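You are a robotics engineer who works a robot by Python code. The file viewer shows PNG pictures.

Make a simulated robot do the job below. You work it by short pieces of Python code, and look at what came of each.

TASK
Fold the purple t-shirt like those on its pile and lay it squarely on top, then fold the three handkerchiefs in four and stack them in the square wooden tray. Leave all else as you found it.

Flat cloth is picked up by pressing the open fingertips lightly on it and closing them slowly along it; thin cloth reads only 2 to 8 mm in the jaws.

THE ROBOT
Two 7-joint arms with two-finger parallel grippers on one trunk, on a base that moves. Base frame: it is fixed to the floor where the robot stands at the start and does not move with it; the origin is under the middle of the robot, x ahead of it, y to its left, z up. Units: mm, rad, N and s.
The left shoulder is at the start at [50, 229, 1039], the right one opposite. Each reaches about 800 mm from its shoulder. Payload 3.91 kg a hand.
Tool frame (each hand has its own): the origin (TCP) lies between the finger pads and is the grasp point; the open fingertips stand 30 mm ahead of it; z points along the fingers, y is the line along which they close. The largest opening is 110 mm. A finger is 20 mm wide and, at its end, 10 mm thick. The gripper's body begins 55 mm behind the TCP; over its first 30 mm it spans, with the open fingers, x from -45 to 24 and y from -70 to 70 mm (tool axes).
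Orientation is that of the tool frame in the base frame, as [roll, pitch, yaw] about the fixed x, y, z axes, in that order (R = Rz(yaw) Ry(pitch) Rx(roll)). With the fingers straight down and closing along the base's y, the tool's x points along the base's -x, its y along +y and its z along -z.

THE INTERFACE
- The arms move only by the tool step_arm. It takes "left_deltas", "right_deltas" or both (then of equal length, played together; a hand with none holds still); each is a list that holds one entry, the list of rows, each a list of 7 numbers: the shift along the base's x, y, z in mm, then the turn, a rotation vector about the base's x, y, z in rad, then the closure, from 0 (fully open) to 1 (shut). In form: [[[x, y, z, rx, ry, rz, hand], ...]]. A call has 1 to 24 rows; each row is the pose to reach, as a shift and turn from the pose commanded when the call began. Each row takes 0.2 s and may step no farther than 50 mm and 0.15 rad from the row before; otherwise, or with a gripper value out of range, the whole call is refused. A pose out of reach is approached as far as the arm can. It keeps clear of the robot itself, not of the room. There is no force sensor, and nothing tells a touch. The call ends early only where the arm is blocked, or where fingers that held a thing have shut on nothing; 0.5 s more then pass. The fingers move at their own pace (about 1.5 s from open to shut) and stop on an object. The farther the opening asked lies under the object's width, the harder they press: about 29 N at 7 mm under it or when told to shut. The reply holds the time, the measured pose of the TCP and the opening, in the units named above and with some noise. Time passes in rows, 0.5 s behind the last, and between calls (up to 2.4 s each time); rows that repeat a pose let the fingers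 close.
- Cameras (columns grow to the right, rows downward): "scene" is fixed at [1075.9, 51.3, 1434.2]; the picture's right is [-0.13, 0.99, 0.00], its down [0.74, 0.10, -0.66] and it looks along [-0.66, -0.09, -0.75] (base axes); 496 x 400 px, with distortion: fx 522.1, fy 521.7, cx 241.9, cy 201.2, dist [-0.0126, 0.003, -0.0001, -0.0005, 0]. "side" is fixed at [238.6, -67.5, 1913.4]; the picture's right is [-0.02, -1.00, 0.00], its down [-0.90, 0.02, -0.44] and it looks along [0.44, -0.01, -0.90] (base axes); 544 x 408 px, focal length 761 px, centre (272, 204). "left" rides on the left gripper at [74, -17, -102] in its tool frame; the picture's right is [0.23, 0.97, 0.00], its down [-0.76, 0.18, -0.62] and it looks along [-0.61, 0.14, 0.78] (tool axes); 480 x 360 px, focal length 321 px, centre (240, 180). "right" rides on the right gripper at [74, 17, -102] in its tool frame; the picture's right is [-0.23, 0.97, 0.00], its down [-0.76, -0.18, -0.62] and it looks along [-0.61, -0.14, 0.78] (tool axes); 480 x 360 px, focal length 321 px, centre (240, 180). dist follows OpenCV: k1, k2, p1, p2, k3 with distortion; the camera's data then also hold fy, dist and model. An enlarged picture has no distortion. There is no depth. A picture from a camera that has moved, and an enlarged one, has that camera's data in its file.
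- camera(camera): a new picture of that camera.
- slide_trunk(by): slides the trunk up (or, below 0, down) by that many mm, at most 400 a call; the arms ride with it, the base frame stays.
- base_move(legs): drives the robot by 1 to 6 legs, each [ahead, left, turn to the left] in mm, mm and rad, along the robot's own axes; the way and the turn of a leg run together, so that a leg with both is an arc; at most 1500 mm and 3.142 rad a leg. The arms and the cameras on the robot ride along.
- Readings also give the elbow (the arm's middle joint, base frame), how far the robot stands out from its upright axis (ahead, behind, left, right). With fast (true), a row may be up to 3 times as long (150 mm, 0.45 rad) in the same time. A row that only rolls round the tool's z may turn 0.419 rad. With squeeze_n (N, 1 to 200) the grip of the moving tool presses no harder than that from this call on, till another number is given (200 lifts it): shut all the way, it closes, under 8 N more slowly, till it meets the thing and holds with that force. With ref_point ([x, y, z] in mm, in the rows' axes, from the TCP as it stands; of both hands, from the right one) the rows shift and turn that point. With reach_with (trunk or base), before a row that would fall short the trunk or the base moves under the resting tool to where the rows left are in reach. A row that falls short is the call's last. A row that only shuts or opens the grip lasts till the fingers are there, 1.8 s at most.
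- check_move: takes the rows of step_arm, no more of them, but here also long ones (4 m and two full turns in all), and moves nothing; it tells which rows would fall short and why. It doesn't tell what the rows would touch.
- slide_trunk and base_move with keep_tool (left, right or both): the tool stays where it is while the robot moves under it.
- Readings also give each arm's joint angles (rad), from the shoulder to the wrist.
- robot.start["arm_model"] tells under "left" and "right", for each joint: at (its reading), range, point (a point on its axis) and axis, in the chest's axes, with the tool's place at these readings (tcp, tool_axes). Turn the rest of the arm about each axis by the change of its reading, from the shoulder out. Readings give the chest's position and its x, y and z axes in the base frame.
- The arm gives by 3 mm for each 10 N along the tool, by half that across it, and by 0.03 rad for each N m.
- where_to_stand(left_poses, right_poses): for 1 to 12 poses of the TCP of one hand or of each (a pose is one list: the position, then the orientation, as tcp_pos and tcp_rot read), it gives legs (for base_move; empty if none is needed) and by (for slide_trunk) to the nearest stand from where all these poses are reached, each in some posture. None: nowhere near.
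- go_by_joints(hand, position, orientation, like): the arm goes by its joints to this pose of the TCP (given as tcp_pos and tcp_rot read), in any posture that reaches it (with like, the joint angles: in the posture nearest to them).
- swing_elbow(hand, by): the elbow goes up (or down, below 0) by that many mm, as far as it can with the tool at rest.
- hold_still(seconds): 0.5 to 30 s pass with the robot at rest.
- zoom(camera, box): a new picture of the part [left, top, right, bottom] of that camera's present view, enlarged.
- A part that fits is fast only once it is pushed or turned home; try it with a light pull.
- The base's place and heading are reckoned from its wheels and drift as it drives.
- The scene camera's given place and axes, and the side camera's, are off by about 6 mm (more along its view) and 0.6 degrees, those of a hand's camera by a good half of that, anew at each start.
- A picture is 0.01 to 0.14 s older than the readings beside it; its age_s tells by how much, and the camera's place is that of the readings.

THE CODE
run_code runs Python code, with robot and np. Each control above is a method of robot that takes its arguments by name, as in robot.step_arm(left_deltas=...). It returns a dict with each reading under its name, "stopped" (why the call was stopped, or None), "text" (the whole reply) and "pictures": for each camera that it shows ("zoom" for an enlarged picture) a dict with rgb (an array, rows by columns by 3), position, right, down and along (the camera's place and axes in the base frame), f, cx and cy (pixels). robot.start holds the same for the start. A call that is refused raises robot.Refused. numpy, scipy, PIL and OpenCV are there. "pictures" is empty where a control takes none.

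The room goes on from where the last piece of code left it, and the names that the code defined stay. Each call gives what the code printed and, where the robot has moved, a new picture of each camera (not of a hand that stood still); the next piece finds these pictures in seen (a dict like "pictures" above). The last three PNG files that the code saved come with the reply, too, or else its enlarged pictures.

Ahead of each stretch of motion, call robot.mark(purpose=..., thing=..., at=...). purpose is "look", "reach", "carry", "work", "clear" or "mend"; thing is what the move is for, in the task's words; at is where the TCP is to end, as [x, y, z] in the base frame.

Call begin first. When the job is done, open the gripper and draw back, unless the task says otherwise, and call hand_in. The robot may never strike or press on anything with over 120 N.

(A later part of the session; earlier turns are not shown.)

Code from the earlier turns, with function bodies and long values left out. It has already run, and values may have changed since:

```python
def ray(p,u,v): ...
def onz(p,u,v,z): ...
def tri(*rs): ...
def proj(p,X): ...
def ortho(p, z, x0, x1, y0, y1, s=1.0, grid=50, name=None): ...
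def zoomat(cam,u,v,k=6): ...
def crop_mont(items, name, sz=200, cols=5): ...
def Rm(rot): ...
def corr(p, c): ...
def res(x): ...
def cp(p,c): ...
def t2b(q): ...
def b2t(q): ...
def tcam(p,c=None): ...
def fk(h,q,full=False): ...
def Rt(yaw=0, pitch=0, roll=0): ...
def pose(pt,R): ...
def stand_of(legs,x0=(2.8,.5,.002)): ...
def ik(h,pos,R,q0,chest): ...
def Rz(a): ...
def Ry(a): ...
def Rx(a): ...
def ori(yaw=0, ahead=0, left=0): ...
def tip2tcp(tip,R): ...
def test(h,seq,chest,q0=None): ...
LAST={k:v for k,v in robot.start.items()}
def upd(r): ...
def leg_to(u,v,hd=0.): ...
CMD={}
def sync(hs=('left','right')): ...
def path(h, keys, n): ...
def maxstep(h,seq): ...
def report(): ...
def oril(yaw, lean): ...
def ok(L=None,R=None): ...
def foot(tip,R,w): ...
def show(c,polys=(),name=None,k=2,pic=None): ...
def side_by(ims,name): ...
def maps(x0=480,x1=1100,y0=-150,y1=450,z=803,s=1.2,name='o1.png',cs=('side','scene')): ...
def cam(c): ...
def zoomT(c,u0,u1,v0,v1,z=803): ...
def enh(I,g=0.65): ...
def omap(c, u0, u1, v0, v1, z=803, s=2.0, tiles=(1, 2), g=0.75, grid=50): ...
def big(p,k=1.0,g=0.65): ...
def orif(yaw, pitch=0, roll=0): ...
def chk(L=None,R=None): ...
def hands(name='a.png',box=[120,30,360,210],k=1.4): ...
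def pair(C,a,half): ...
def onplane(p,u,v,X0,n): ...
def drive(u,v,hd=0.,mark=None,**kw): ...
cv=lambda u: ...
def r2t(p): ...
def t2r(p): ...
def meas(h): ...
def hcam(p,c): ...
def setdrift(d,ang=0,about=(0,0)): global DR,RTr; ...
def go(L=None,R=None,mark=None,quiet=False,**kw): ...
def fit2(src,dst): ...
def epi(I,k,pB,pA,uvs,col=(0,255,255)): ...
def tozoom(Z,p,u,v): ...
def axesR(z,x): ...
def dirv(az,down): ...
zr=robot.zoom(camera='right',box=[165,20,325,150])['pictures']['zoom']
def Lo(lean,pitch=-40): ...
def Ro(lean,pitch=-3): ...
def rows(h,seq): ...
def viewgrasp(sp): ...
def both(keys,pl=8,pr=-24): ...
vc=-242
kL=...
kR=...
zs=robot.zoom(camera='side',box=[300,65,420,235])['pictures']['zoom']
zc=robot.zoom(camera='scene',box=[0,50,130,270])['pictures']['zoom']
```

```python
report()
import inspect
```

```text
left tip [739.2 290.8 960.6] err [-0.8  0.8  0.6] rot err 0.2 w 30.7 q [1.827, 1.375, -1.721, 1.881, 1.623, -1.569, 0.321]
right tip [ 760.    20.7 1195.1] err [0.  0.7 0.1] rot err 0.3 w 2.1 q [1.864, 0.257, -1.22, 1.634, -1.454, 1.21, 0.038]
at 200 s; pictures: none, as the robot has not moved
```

```python
pc=cam('scene');ps=cam('side');pl_=cam('left');pr_=cam('right')
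side_by([big(pc,1.6),big(ps,1.6)],'a.png');side_by([big(pl_,1.8),big(pr_,1.8)],'b.png')
zc=robot.zoom(camera='scene',box=[0,50,130,270])['pictures']['zoom'];zs=robot.zoom(camera='side',box=[280,55,420,235])['pictures']['zoom']
print(zc['rgb'].shape,zs['rgb'].shape)
side_by([big(zc,1.6),big(zs,1.6)],'c.png')
```

```text
(394, 496, 3) (408, 544, 3)
at 200 s; pictures: a.png, b.png, c.png
```

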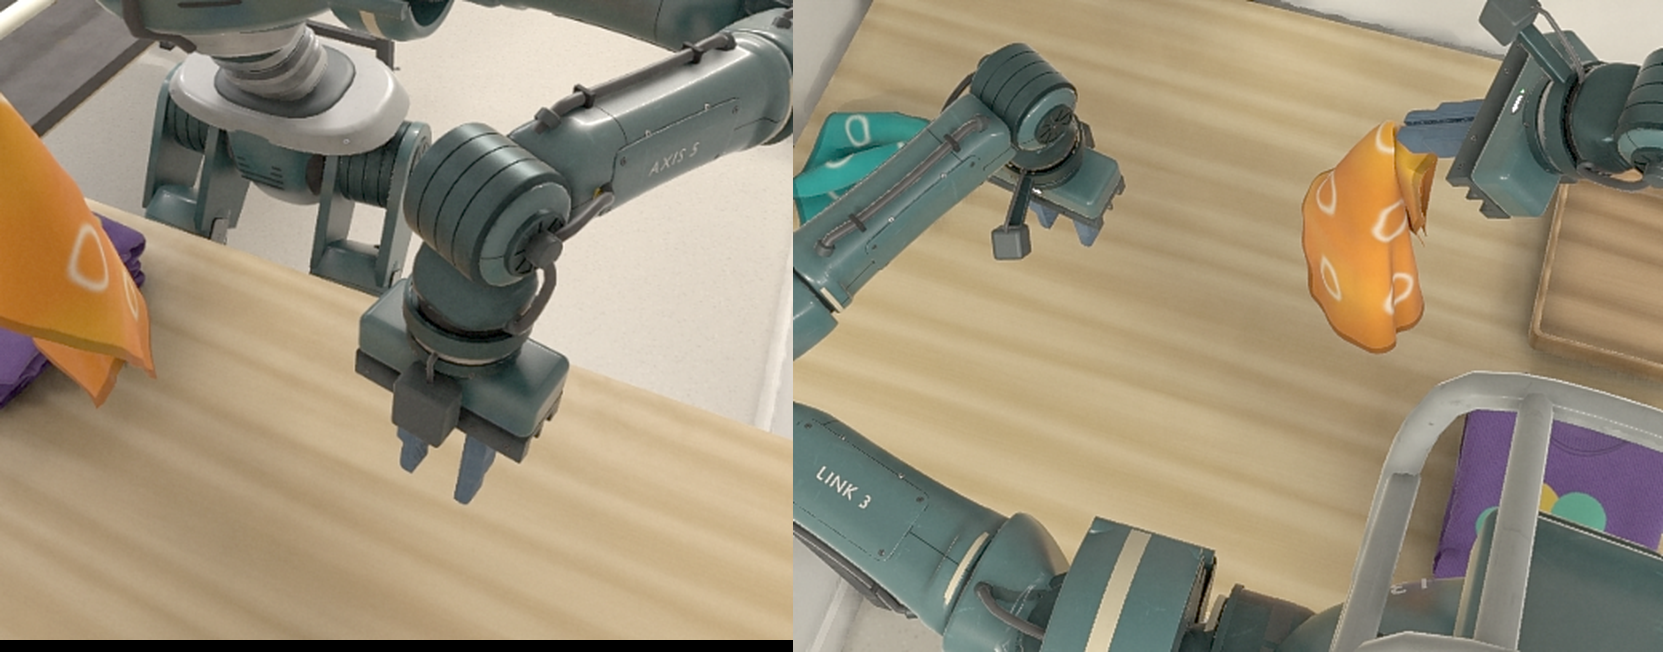

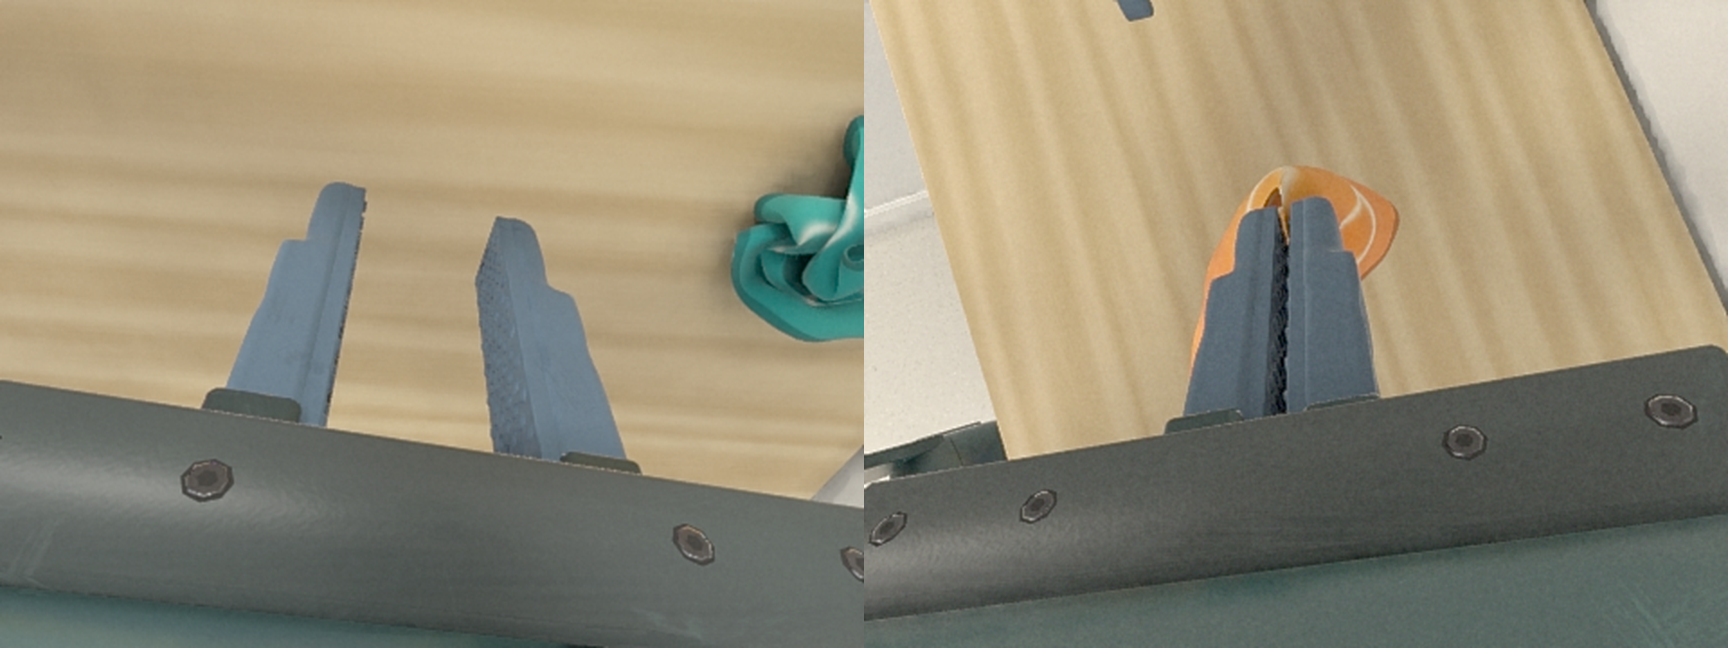

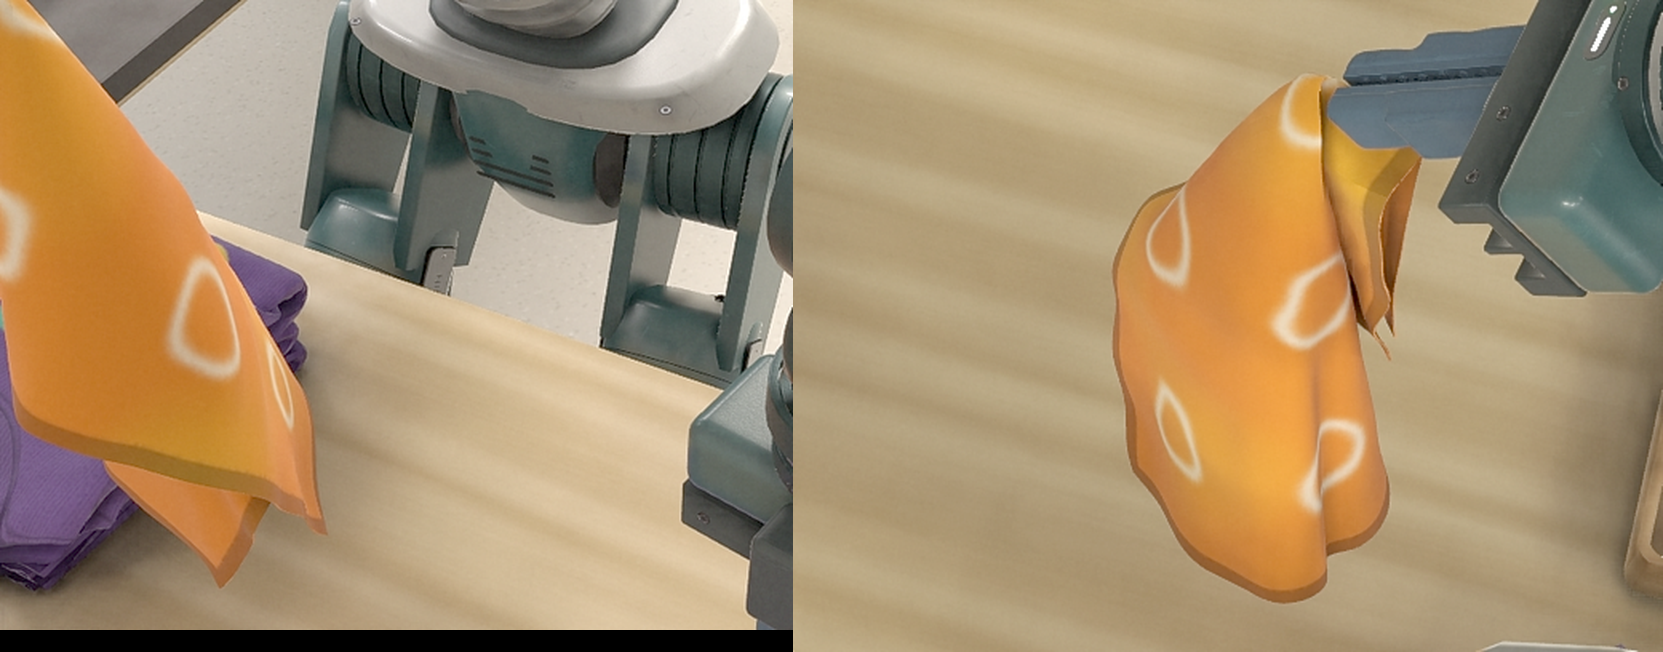

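```python
Zc=hcam(zc,'scene');Zs=hcam(zs,'side');G=np.array([760,20,1195.])
for nm,uv in (('A',(220/1.6,586/1.6)),('B',(326/1.6,533/1.6)),('C',(20/1.6,410/1.6)),('D',(105/1.6,465/1.6))):
    o,d=ray(Zc,*uv)
    print(nm,[ (np.round(o+d*(z-o[2])/d[2]).tolist(),round(np.linalg.norm(o+d*(z-o[2])/d[2]-G))) for z in (900,920,940,960,980)])
I=big(zs,1.6);epi(I,1.6,Zs,Zc,[(220/1.6,586/1.6),(326/1.6,533/1.6),(20/1.6,410/1.6),(105/1.6,465/1.6)])
J=big(zc,1.6);epi(J,1.6,Zc,Zs,[((1285-793)/1.6,602/1.6),((1150-793)/1.6,195/1.6),((1380-793)/1.6,530/1.6)])
side_by([J,I],'a.png')
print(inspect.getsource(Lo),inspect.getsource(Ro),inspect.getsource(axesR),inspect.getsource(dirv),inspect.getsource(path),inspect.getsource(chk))
for j in robot.start['arm_model']['left']['joints'] if 'joints' in robot.start['arm_model']['left'] else []: print(j['range'])
```

```text
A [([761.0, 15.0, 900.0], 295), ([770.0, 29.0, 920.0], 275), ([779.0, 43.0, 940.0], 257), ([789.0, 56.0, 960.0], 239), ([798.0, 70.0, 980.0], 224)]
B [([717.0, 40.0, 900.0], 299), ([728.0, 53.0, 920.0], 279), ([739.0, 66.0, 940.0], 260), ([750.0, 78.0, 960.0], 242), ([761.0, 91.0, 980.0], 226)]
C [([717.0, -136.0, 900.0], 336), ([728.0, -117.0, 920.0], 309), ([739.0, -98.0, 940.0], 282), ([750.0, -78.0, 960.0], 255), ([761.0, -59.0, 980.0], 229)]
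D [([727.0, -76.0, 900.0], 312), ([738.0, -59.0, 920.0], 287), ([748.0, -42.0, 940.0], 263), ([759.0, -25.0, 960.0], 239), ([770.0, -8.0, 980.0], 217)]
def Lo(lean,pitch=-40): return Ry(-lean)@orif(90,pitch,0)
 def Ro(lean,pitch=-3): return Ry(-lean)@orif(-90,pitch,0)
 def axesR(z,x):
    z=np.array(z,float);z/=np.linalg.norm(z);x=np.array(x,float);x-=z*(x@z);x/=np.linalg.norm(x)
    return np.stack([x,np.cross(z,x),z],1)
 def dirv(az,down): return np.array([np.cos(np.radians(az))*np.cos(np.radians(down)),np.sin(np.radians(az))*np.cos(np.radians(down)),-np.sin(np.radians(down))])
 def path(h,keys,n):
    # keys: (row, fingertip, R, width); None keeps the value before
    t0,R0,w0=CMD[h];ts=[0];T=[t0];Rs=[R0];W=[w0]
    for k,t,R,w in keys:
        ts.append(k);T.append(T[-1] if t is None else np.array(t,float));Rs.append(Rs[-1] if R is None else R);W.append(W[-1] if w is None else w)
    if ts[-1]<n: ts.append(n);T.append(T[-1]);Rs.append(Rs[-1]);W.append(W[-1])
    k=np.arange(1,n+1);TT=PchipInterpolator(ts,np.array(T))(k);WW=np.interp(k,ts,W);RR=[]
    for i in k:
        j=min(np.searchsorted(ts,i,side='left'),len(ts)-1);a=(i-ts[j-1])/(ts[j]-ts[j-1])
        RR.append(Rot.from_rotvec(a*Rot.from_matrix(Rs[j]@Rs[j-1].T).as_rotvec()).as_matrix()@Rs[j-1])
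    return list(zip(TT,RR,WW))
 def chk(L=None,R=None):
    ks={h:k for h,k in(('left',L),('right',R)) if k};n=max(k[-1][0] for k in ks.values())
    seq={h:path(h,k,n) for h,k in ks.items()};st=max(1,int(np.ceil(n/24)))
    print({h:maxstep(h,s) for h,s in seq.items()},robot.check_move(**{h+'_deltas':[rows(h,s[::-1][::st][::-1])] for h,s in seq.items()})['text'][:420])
at 200 s; pictures: a.png
```

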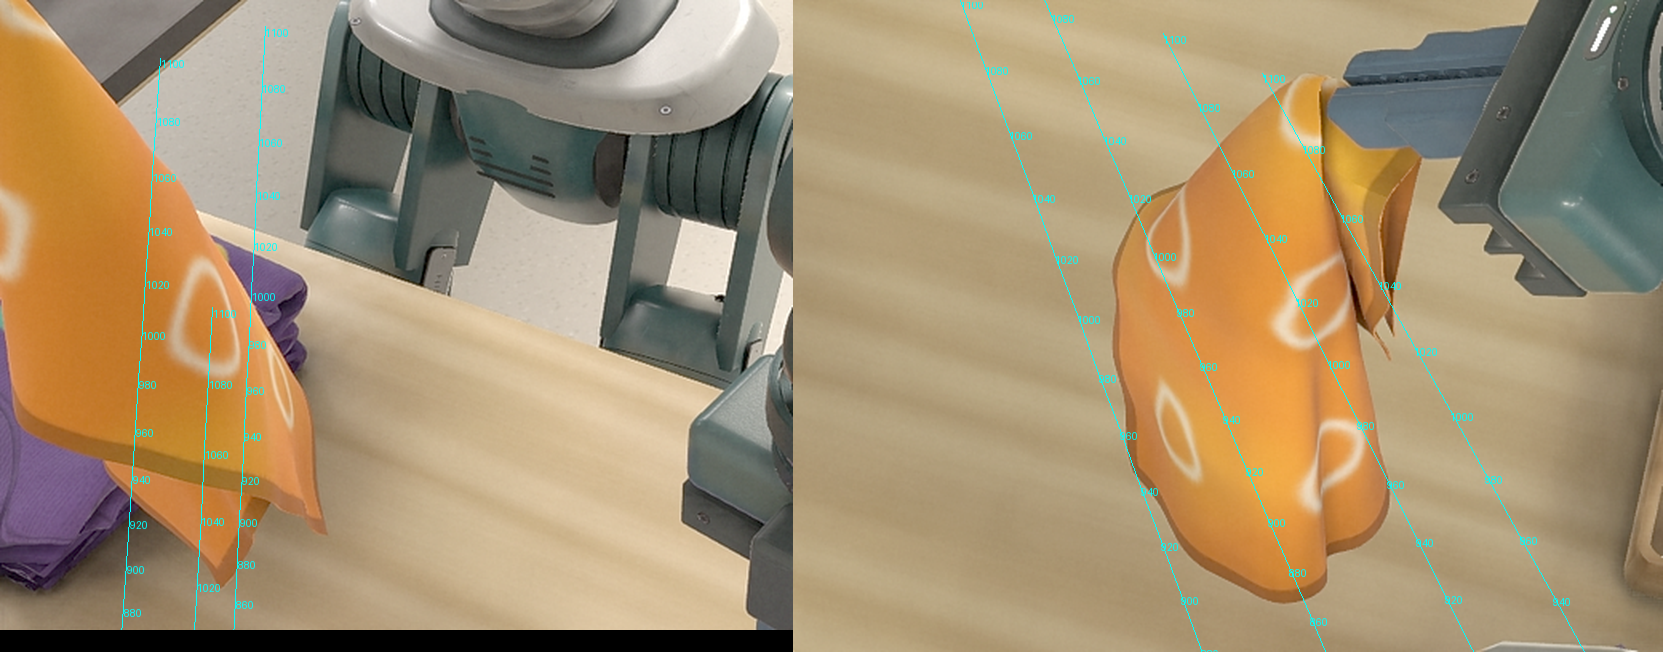

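```python
print(CMD['right'][0],CMD['left'][0])
RA=axesR(dirv(-90,-12),[0,0,1])
kR=[(14,(760,40,1310),None,None)]
for az in(-70,-90,-110):
  for dn in(-12,-25):
    RA=axesR(dirv(az,dn),[0,0,1]);tip=np.array([761,35,1020.])-110*RA[:,2]
    kL=[(18,tip,RA,24),(22,tip+110*RA[:,2],None,None)]
    print(az,dn,ok(kL,kR))
print(r2t(LAST['left_elbow']),r2t(LAST['right_elbow']))
print(robot.start['arm_model']['left'].keys())
```

```text
[ 760.   20. 1195.] [740. 290. 960.]
-70 -12 True
-70 -25 True
-90 -12 True
-90 -25 True
NOT OK {'left': (np.float64(32.2), 0.122), 'right': (np.float64(13.5), 0.0)} left hand would fall short: row 10, 11, 12, 13, 14, 15, 16, 17, 18, 19, 20, 21 (row 10: joint 5, 6 at its end (1 is at the shoulder); short by 9.0 mm and 0.14 rad; another posture of the arm reaches the last pose; with reach_with the robot looks for a place from which the rows are in reach)
-110 -12 False
NOT OK {'left': (np.float64(32.4), 0.131), 'right': (np.float64(13.5), 0.0)} left hand would fall short: row 9, 10, 11, 12, 13, 14, 15, 16, 17, 18, 19, 20, 21, 22 (row 9: joint 3, 5, 6 at its end (1 is at the shoulder); short by 11.0 mm and 0.157 rad; another posture of the arm reaches the last pose; with reach_with the robot looks for a place from which the rows are in reach)
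-110 -25 False
[ 447.3  418.  1153.9] [ 670.1 -398.4 1231.2]
dict_keys(['at', 'range', 'point', 'axis', 'slides', 'tcp', 'tool_axes'])
at 200 s; pictures: scene, side
```

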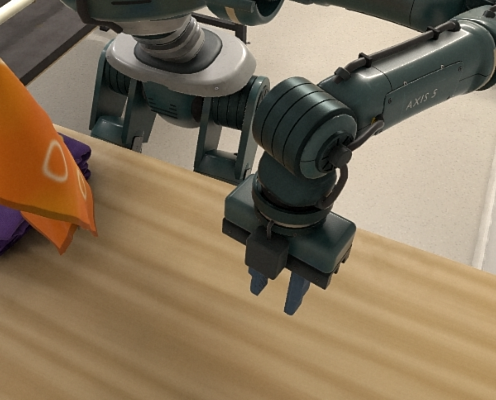

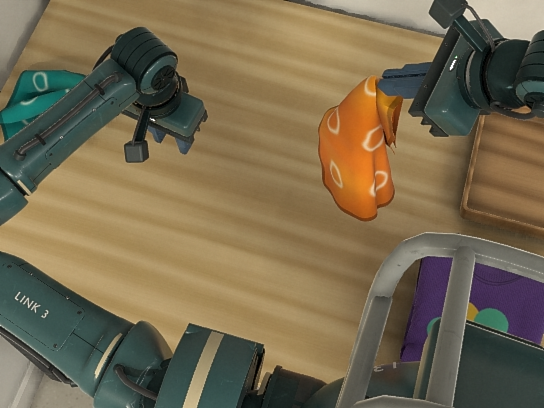

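```python
RA=axesR(dirv(-78,-15),[0,0,1]);tip=np.array([761,35,1020.])-130*RA[:,2]
kL=[(16,tip,RA,24)];kR=[(12,(760,40,1310),None,None)]
if ok(kL,kR): go(kL,kR,mark=('reach','orange handkerchief corner','left'))
```

```text
NOT OK {'left': (np.float64(9.8), 0.156), 'right': (np.float64(16.6), 0.0)} every row is in reach
at 200 s; pictures: scene, side
```

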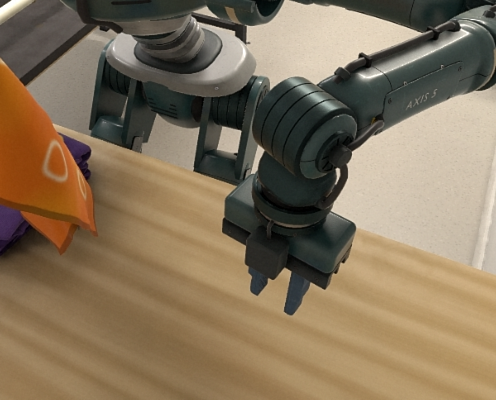

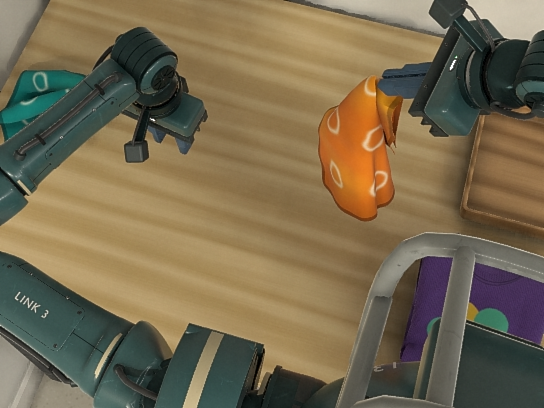

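```python
pl_=cam('left');zc=robot.zoom(camera='scene',box=[0,90,200,290])['pictures']['zoom'];zl=robot.zoom(camera='left',box=[100,0,380,210])['pictures']['zoom']
side_by([big(zl,2),big(zc,1.6)],'a.png');big(pl_,2).save('b.png');print(zl['rgb'].shape,zc['rgb'].shape)
```

```text
(360, 480, 3) (394, 496, 3)
at 200 s; pictures: a.png, b.png
```

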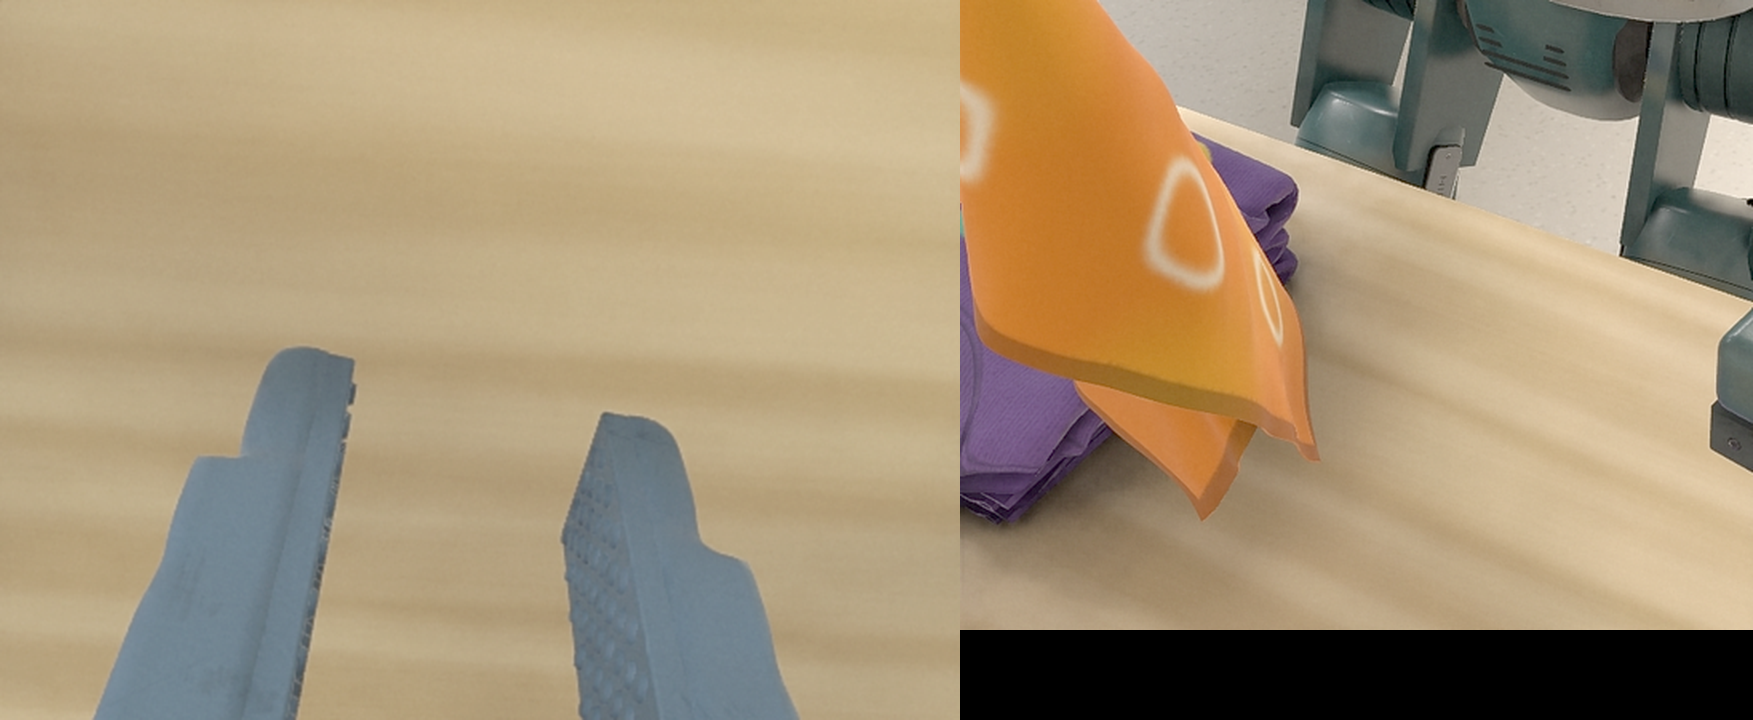

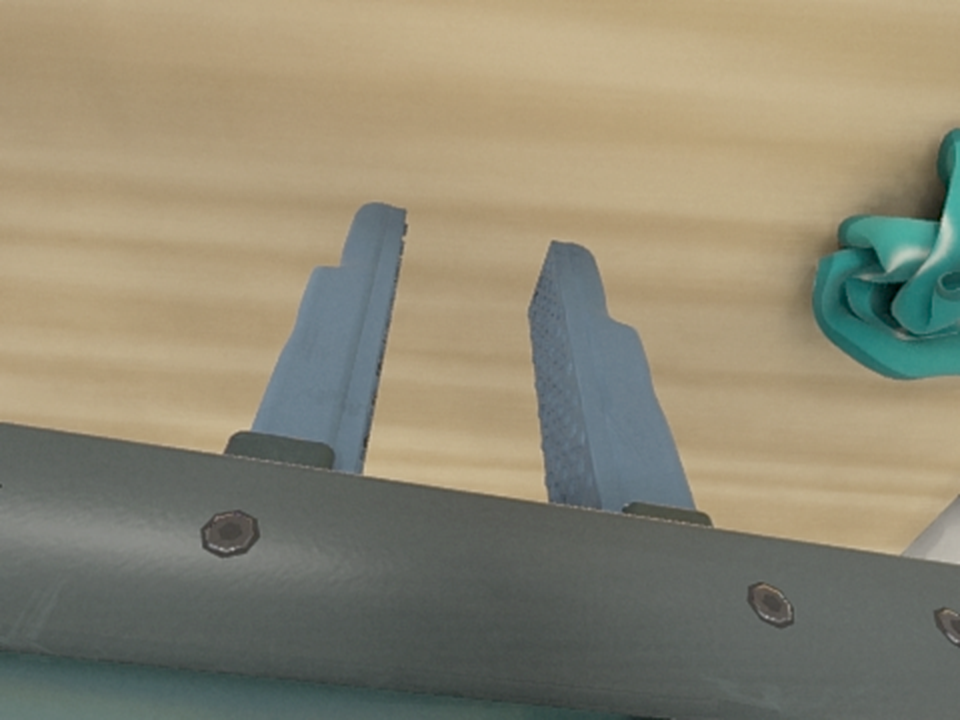

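```python
kL=[(18,tip,RA,24)];kR=[(13,(760,40,1310),None,None)]
if ok(kL,kR): go(kL,kR,mark=('reach','orange handkerchief corner','left'))
```

```text
left tip [734.5 158.3 987.4] err [-0.4  0.5  1. ] rot err 0.2 w 24.7 q [0.01, 1.0, -0.133, 1.607, 2.857, -1.304, 1.41]
right tip [ 760.    40.1 1310.2] err [0.  0.1 0.2] rot err 0.4 w 2.1 q [2.084, 0.084, -1.131, 1.232, -1.302, 1.379, -0.094]
elbows [391.8 376.2 965.9] [ 646.1 -345.5 1295.1]
at 204 s; pictures: scene, right, left, side
```

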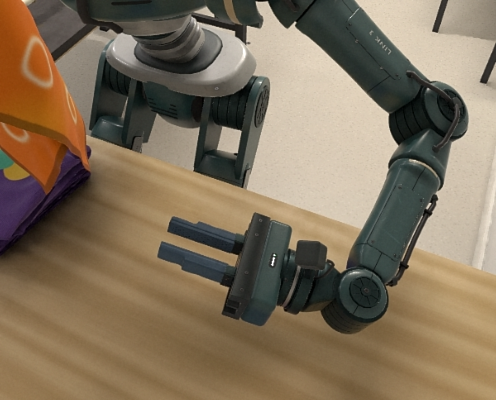

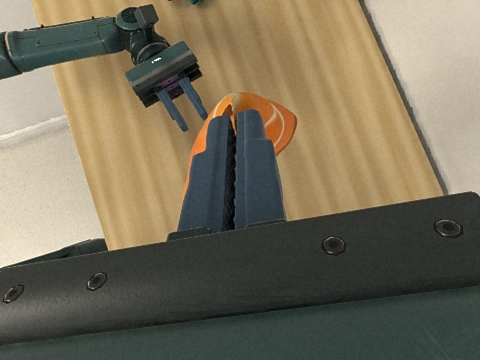

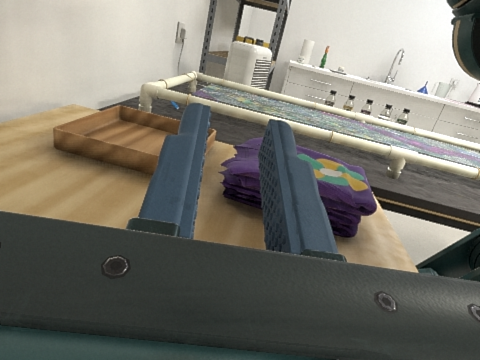

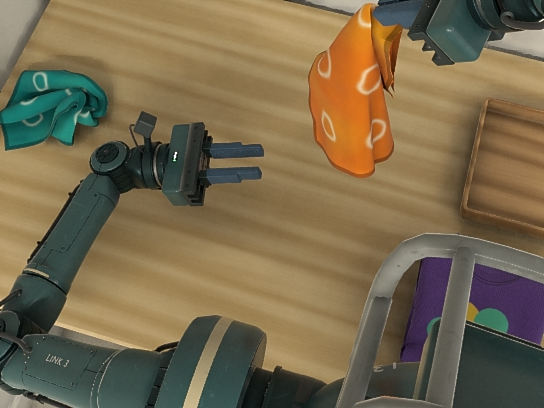

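```python
zc0=zc;zc=robot.zoom(camera='scene',box=[0,60,160,220])['pictures']['zoom'];zl=robot.zoom(camera='left',box=[100,0,380,210])['pictures']['zoom'];pl_=cam('left')
side_by([big(zl,1.6),big(zc,1.6)],'a.png');print(zl['rgb'].shape,zc['rgb'].shape)
P=hcam(pl_,'left');print(P['position'],proj(P,np.array([[761,35,z] for z in(1000,1020,1040,1060)])))
```

```text
(360, 480, 3) (394, 496, 3)
[ 720.   298.5 1024.1] [[230.5  72.1]
 [235.9  45.3]
 [241.6  16.8]
 [247.8 -13.7]]
at 204 s; pictures: a.png
```

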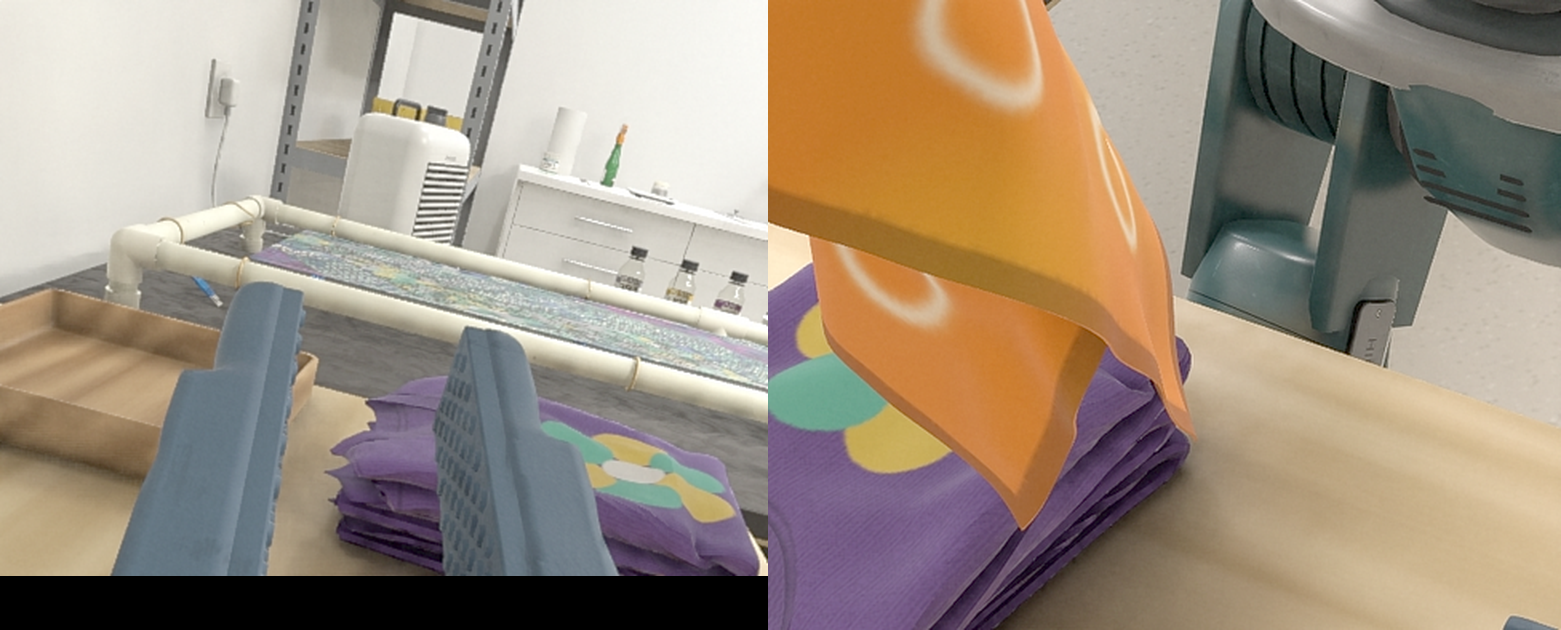

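```python
Z0=hcam(zc0,'scene');Z1=hcam(zc,'scene');dd=np.array([0,20,115.])
def par(a,b):
    o,d=ray(Z0,(a[0]-960)/1.6,a[1]/1.6);return tri((o+dd,d),ray(Z1,(b[0]-768)/1.6,b[1]/1.6))
for nm,a,b in(('A',(1202,520),(1023,530)),('B',(1319,461),(1195,440)),('A kink',(1240,468),(1073,442)),('D',(1078,395),(828,342)),('B kink',(1297,443),(1152,378)),('ring',(1205,290),(1020,108))):
    X,e=par(a,b);print(nm,X.round(),e,np.linalg.norm(X-[760,40,1310]).round())
zs=robot.zoom(camera='side',box=[280,5,420,195])['pictures']['zoom'];Zs=hcam(zs,'side')
I=big(zs,2);epi(I,2,Zs,Z1,[((1023-768)/1.6,530/1.6),((1195-768)/1.6,440/1.6)]);I.save('a.png')
```

```text
A [ 775.   58. 1046.] [0.6, 0.6] 265.0
B [ 746.   94. 1067.] [0.7, 0.7] 249.0
A kink [ 767.   77. 1079.] [0.2, 0.2] 234.0
D [ 769.    8. 1086.] [0.6, 0.6] 226.0
B kink [ 772.  116. 1121.] [0.0, 0.0] 204.0
ring [ 772.  102. 1188.] [1.2, 1.2] 138.0
at 204 s; pictures: a.png
```

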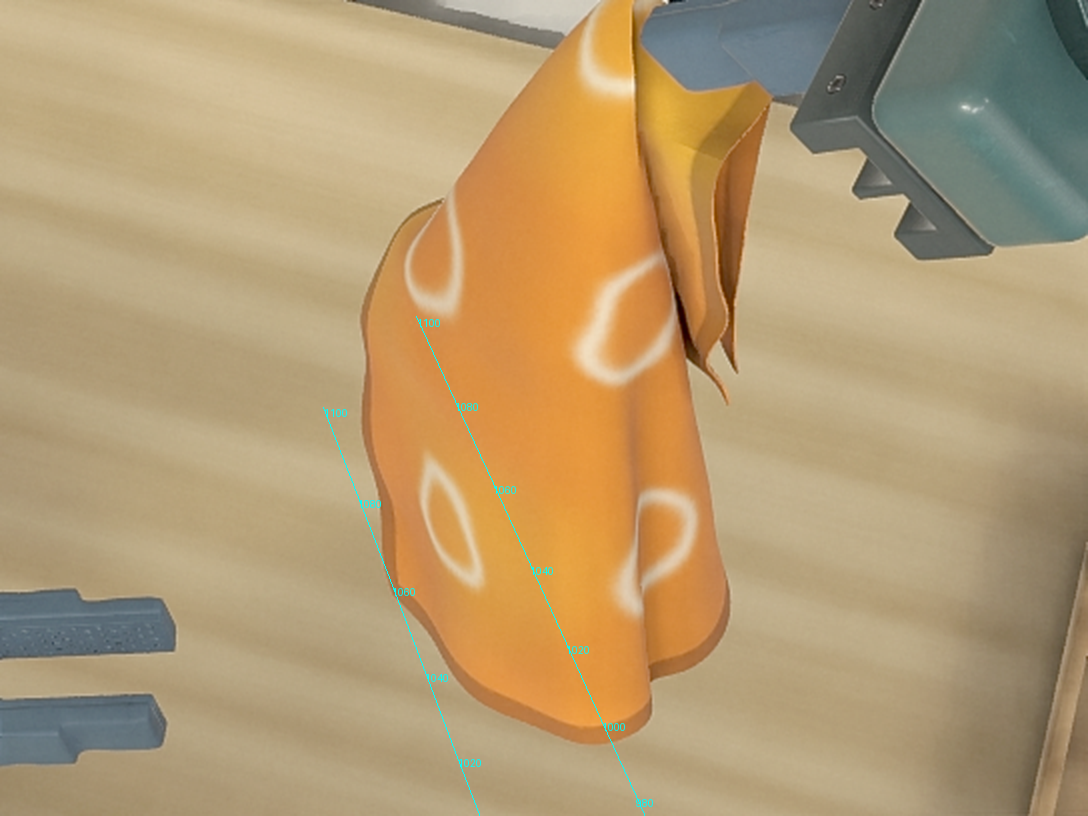

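```python
A=np.array([775,58,1046.])
RA=axesR(dirv(-86,-25),[-.15,0,1]);tipA=A-RA@np.array([-12,0,-18.])
kL=[(6,tipA-55*RA[:,2],RA,24)]
print(tipA,ok([(6,tipA-55*RA[:,2],RA,24),(10,tipA,None,None)]))
if ok(kL): go(kL,mark=('reach','orange handkerchief corner','left'))
zc=robot.zoom(camera='scene',box=[0,100,200,260])['pictures']['zoom'];zl=robot.zoom(camera='left',box=[120,0,360,180])['pictures']['zoom']
side_by([big(zl,1.6),big(zc,1.6)],'a.png')
```

```text
[ 773.8   46.6 1064.3] True
left tip [ 769.8   96.5 1041.9] err [-0.6  0.2  0.8] rot err 0.3 w 24.7 q [0.272, 0.534, 0.014, 1.562, 2.515, -1.421, 1.644]
right tip [ 760.2   40.2 1310.3] err [0.2 0.2 0.3] rot err 0.4 w 2.1 q [2.084, 0.084, -1.131, 1.232, -1.302, 1.379, -0.094]
elbows [462.6 275.3 884.2] [ 646.1 -345.4 1296. ]
at 206 s; pictures: scene, left, side, a.png
```

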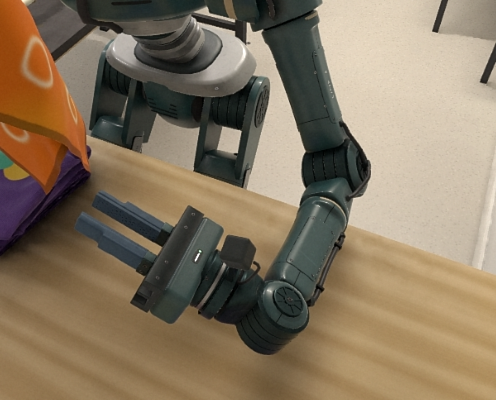

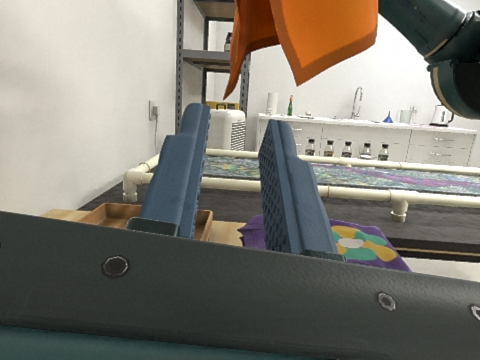

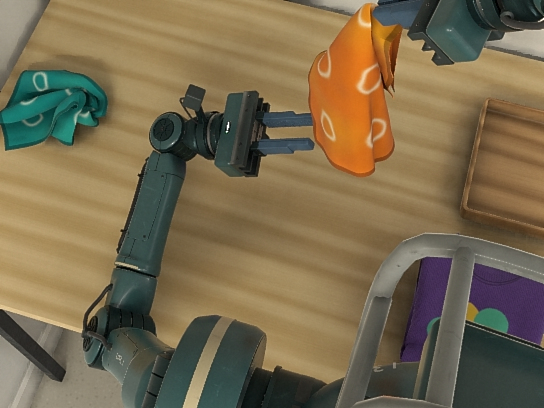

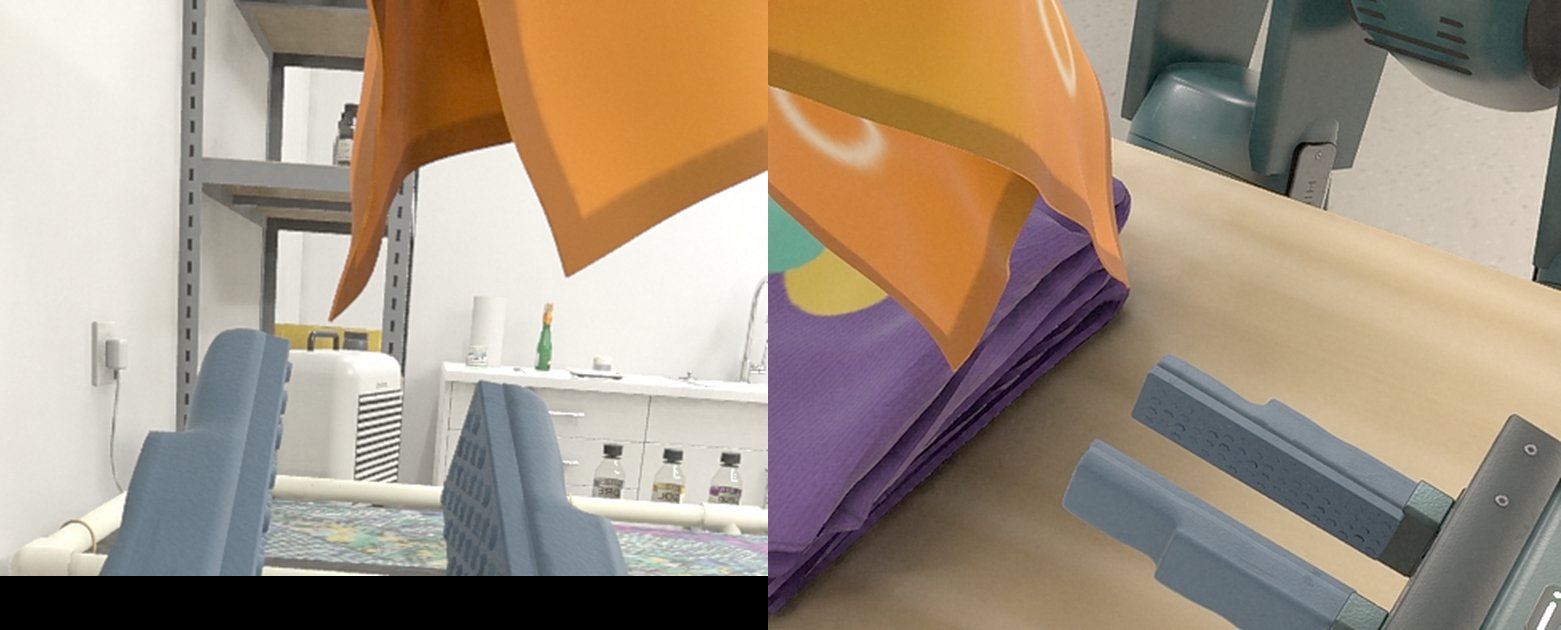

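```python
ZL=hcam(zl,'left');ZC=hcam(zc,'scene');t,R_=CMD['left'][:2]
def T2(a,b): 
    X,e=tri(ray(ZL,a[0]/1.6,a[1]/1.6),ray(ZC,(b[0]-768)/1.6,b[1]/1.6));print(X.round(1),e,'tool',((X-t)@R_).round(1));return X
A=T2((331,321),(955,372));B=T2((568,276),(1128,288));Ak=T2((385,240),(1009,270))
f1=T2((288,340),(1085,446));f2=T2((481,381),(1146,372))
```

```text
[ 779.4   62.5 1054.5] [1.0, 1.0] tool [-3.5 -6.2 36.8]
[ 743.7   91.  1062.8] [0.7, 0.7] tool [22.4 23.7 12.3]
[ 765.1   70.2 1071.4] [5.9, 5.9] tool [17.5  4.3 36.1]
[ 782.3  103.  1050.9] [2.0, 2.0] tool [  9.2 -14.   -1.1]
[ 755.3  100.9 1047.9] [0.9, 0.9] tool [10.8 13.1 -2.2]
at 206 s; pictures: none, as the robot has not moved
```

```python
tipA=t+R_@np.array([8.5,-4,55.])
kL=[(3,t+R_@np.array([4,-4,32.]),None,22),(5,tipA,None,22),(9,None,None,0),(10,None,None,0)]
if ok(kL): go(kL,mark=('reach','orange handkerchief corner','left'))
zc=robot.zoom(camera='scene',box=[0,100,200,260])['pictures']['zoom'];zl=robot.zoom(camera='left',box=[120,30,360,210])['pictures']['zoom']
side_by([big(zl,1.6),big(zc,1.6)],'a.png')
```

```text
left tip [ 775.9   50.9 1073.2] err [-0.2  0.3  0.7] rot err 0.3 w 1.8 q [0.323, 0.494, -0.051, 1.674, 2.457, -1.274, 1.712]
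right tip [ 760.5   40.  1310.1] err [0.5 0.  0.1] rot err 0.3 w 2.1 q [2.084, 0.084, -1.131, 1.232, -1.302, 1.379, -0.094]
elbows [477.6 264.5 883.2] [ 646.2 -345.3 1295. ]
at 209 s; pictures: scene, left, side, a.png
```

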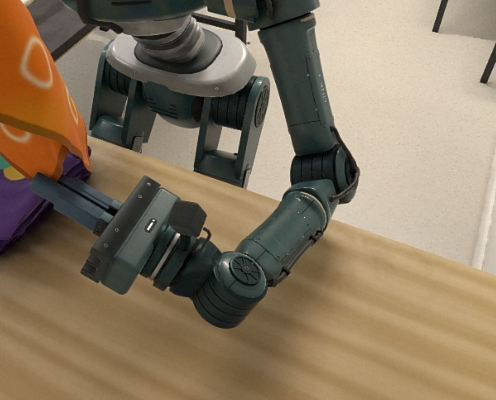

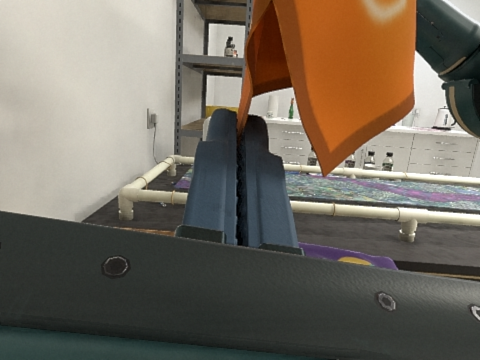

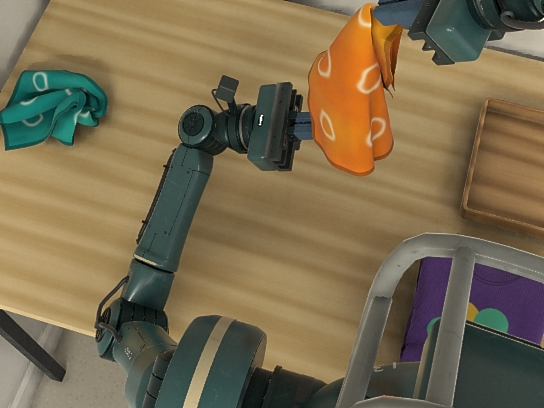

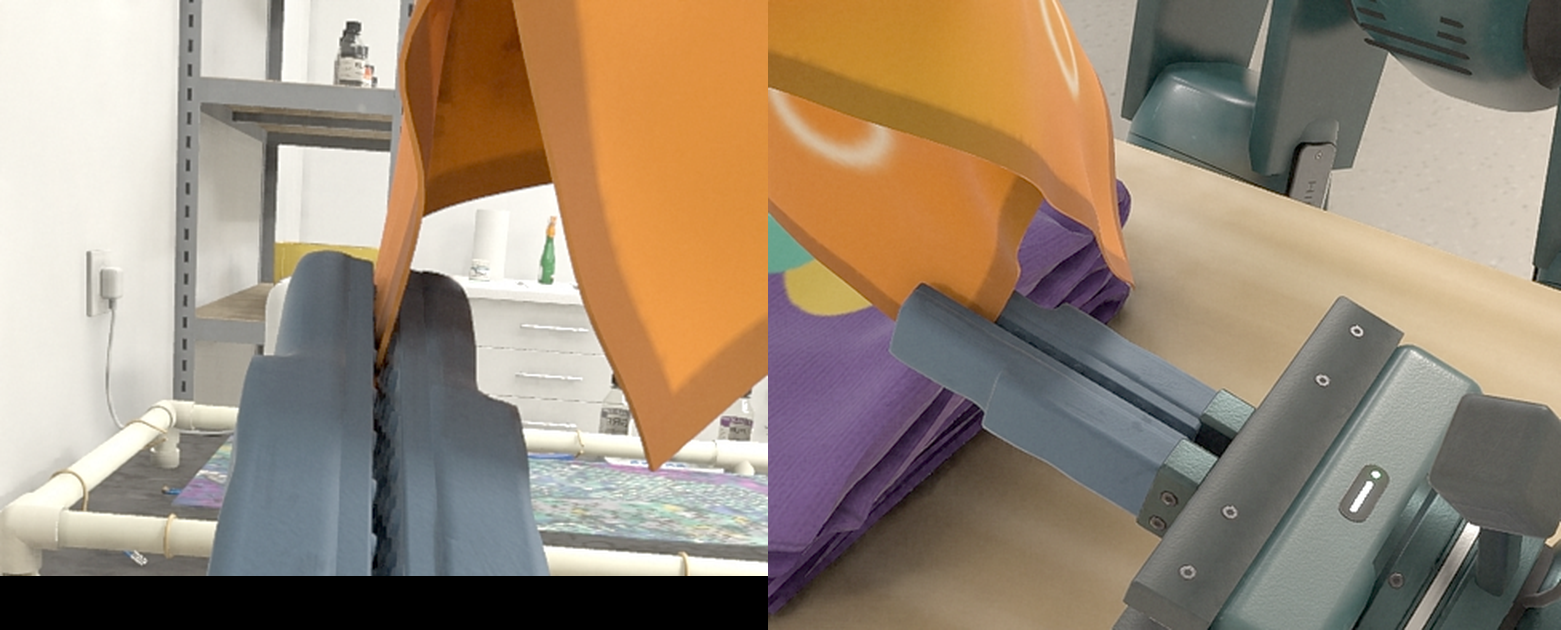

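```python
RB=axesR(dirv(78,18),[0,0,1])
kL=[(5,(765,150,1100),axesR(dirv(-87,5),[-.1,0,1]),None),(18,(745,170,1210),Lo(0,-8),None)]
kR=[(6,(765,-25,1270),None,None),(13,(765,-65,1150),None,None),(15,(763,-70,1120),None,22),(22,(745,-60,1030),RB,24)]
if ok(kL,kR): go(kL,kR,mark=('work','orange handkerchief: hang it from its corner','left'))
```

```text
left tip [ 744.9  170.  1210.6] err [-0.1  0.   0.6] rot err 0.2 w 1.8 q [2.253, 0.881, -1.593, 1.464, 2.107, -2.016, 2.306]
right tip [ 745.9  -60.2 1029.7] err [ 0.9 -0.2 -0.3] rot err 0.1 w 22.4 q [1.164, 0.78, -1.237, 2.121, -1.642, 0.499, -0.161]
elbows [ 536.   345.4 1268.9] [ 599.7 -543.4 1049. ]
at 214 s; pictures: scene, right, left, side
```

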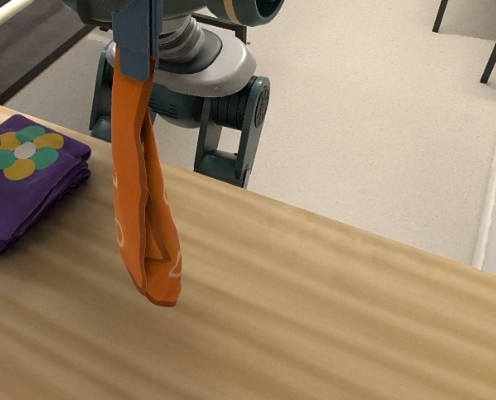

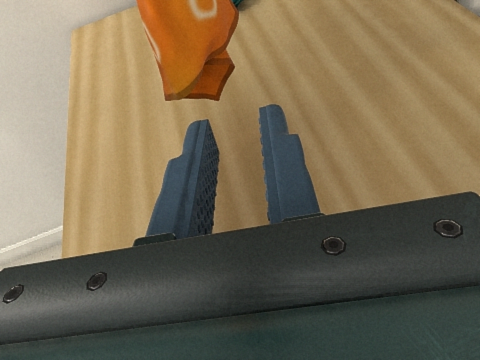

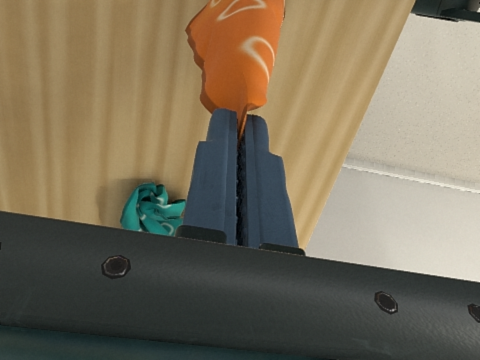

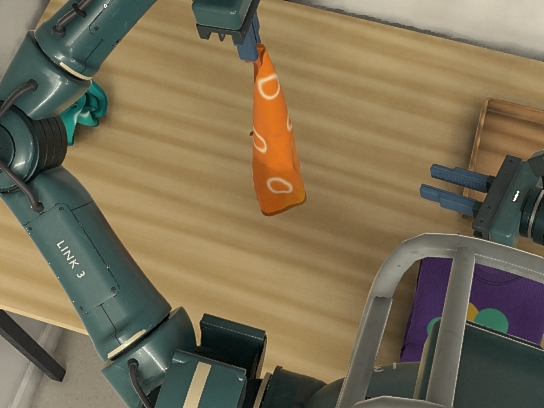

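```python
def look3(bc=[70,60,230,330],bs=[210,30,350,240],br=[110,0,330,165],bl=[140,0,340,150]):
    global zc,zs,zr,zl,ZC,ZS,ZR,ZL
    zc=robot.zoom(camera='scene',box=bc)['pictures']['zoom'];zs=robot.zoom(camera='side',box=bs)['pictures']['zoom']
    zr=robot.zoom(camera='right',box=br)['pictures']['zoom'];zl=robot.zoom(camera='left',box=bl)['pictures']['zoom']
    ZC,ZS,ZR,ZL=hcam(zc,'scene'),hcam(zs,'side'),hcam(zr,'right'),hcam(zl,'left')
    side_by([big(zc,1.8),big(zs,1.8)],'a.png');side_by([big(zl,1.8),big(zr,1.8)],'b.png')
look3()
```

```text
at 217 s; pictures: a.png, b.png
```

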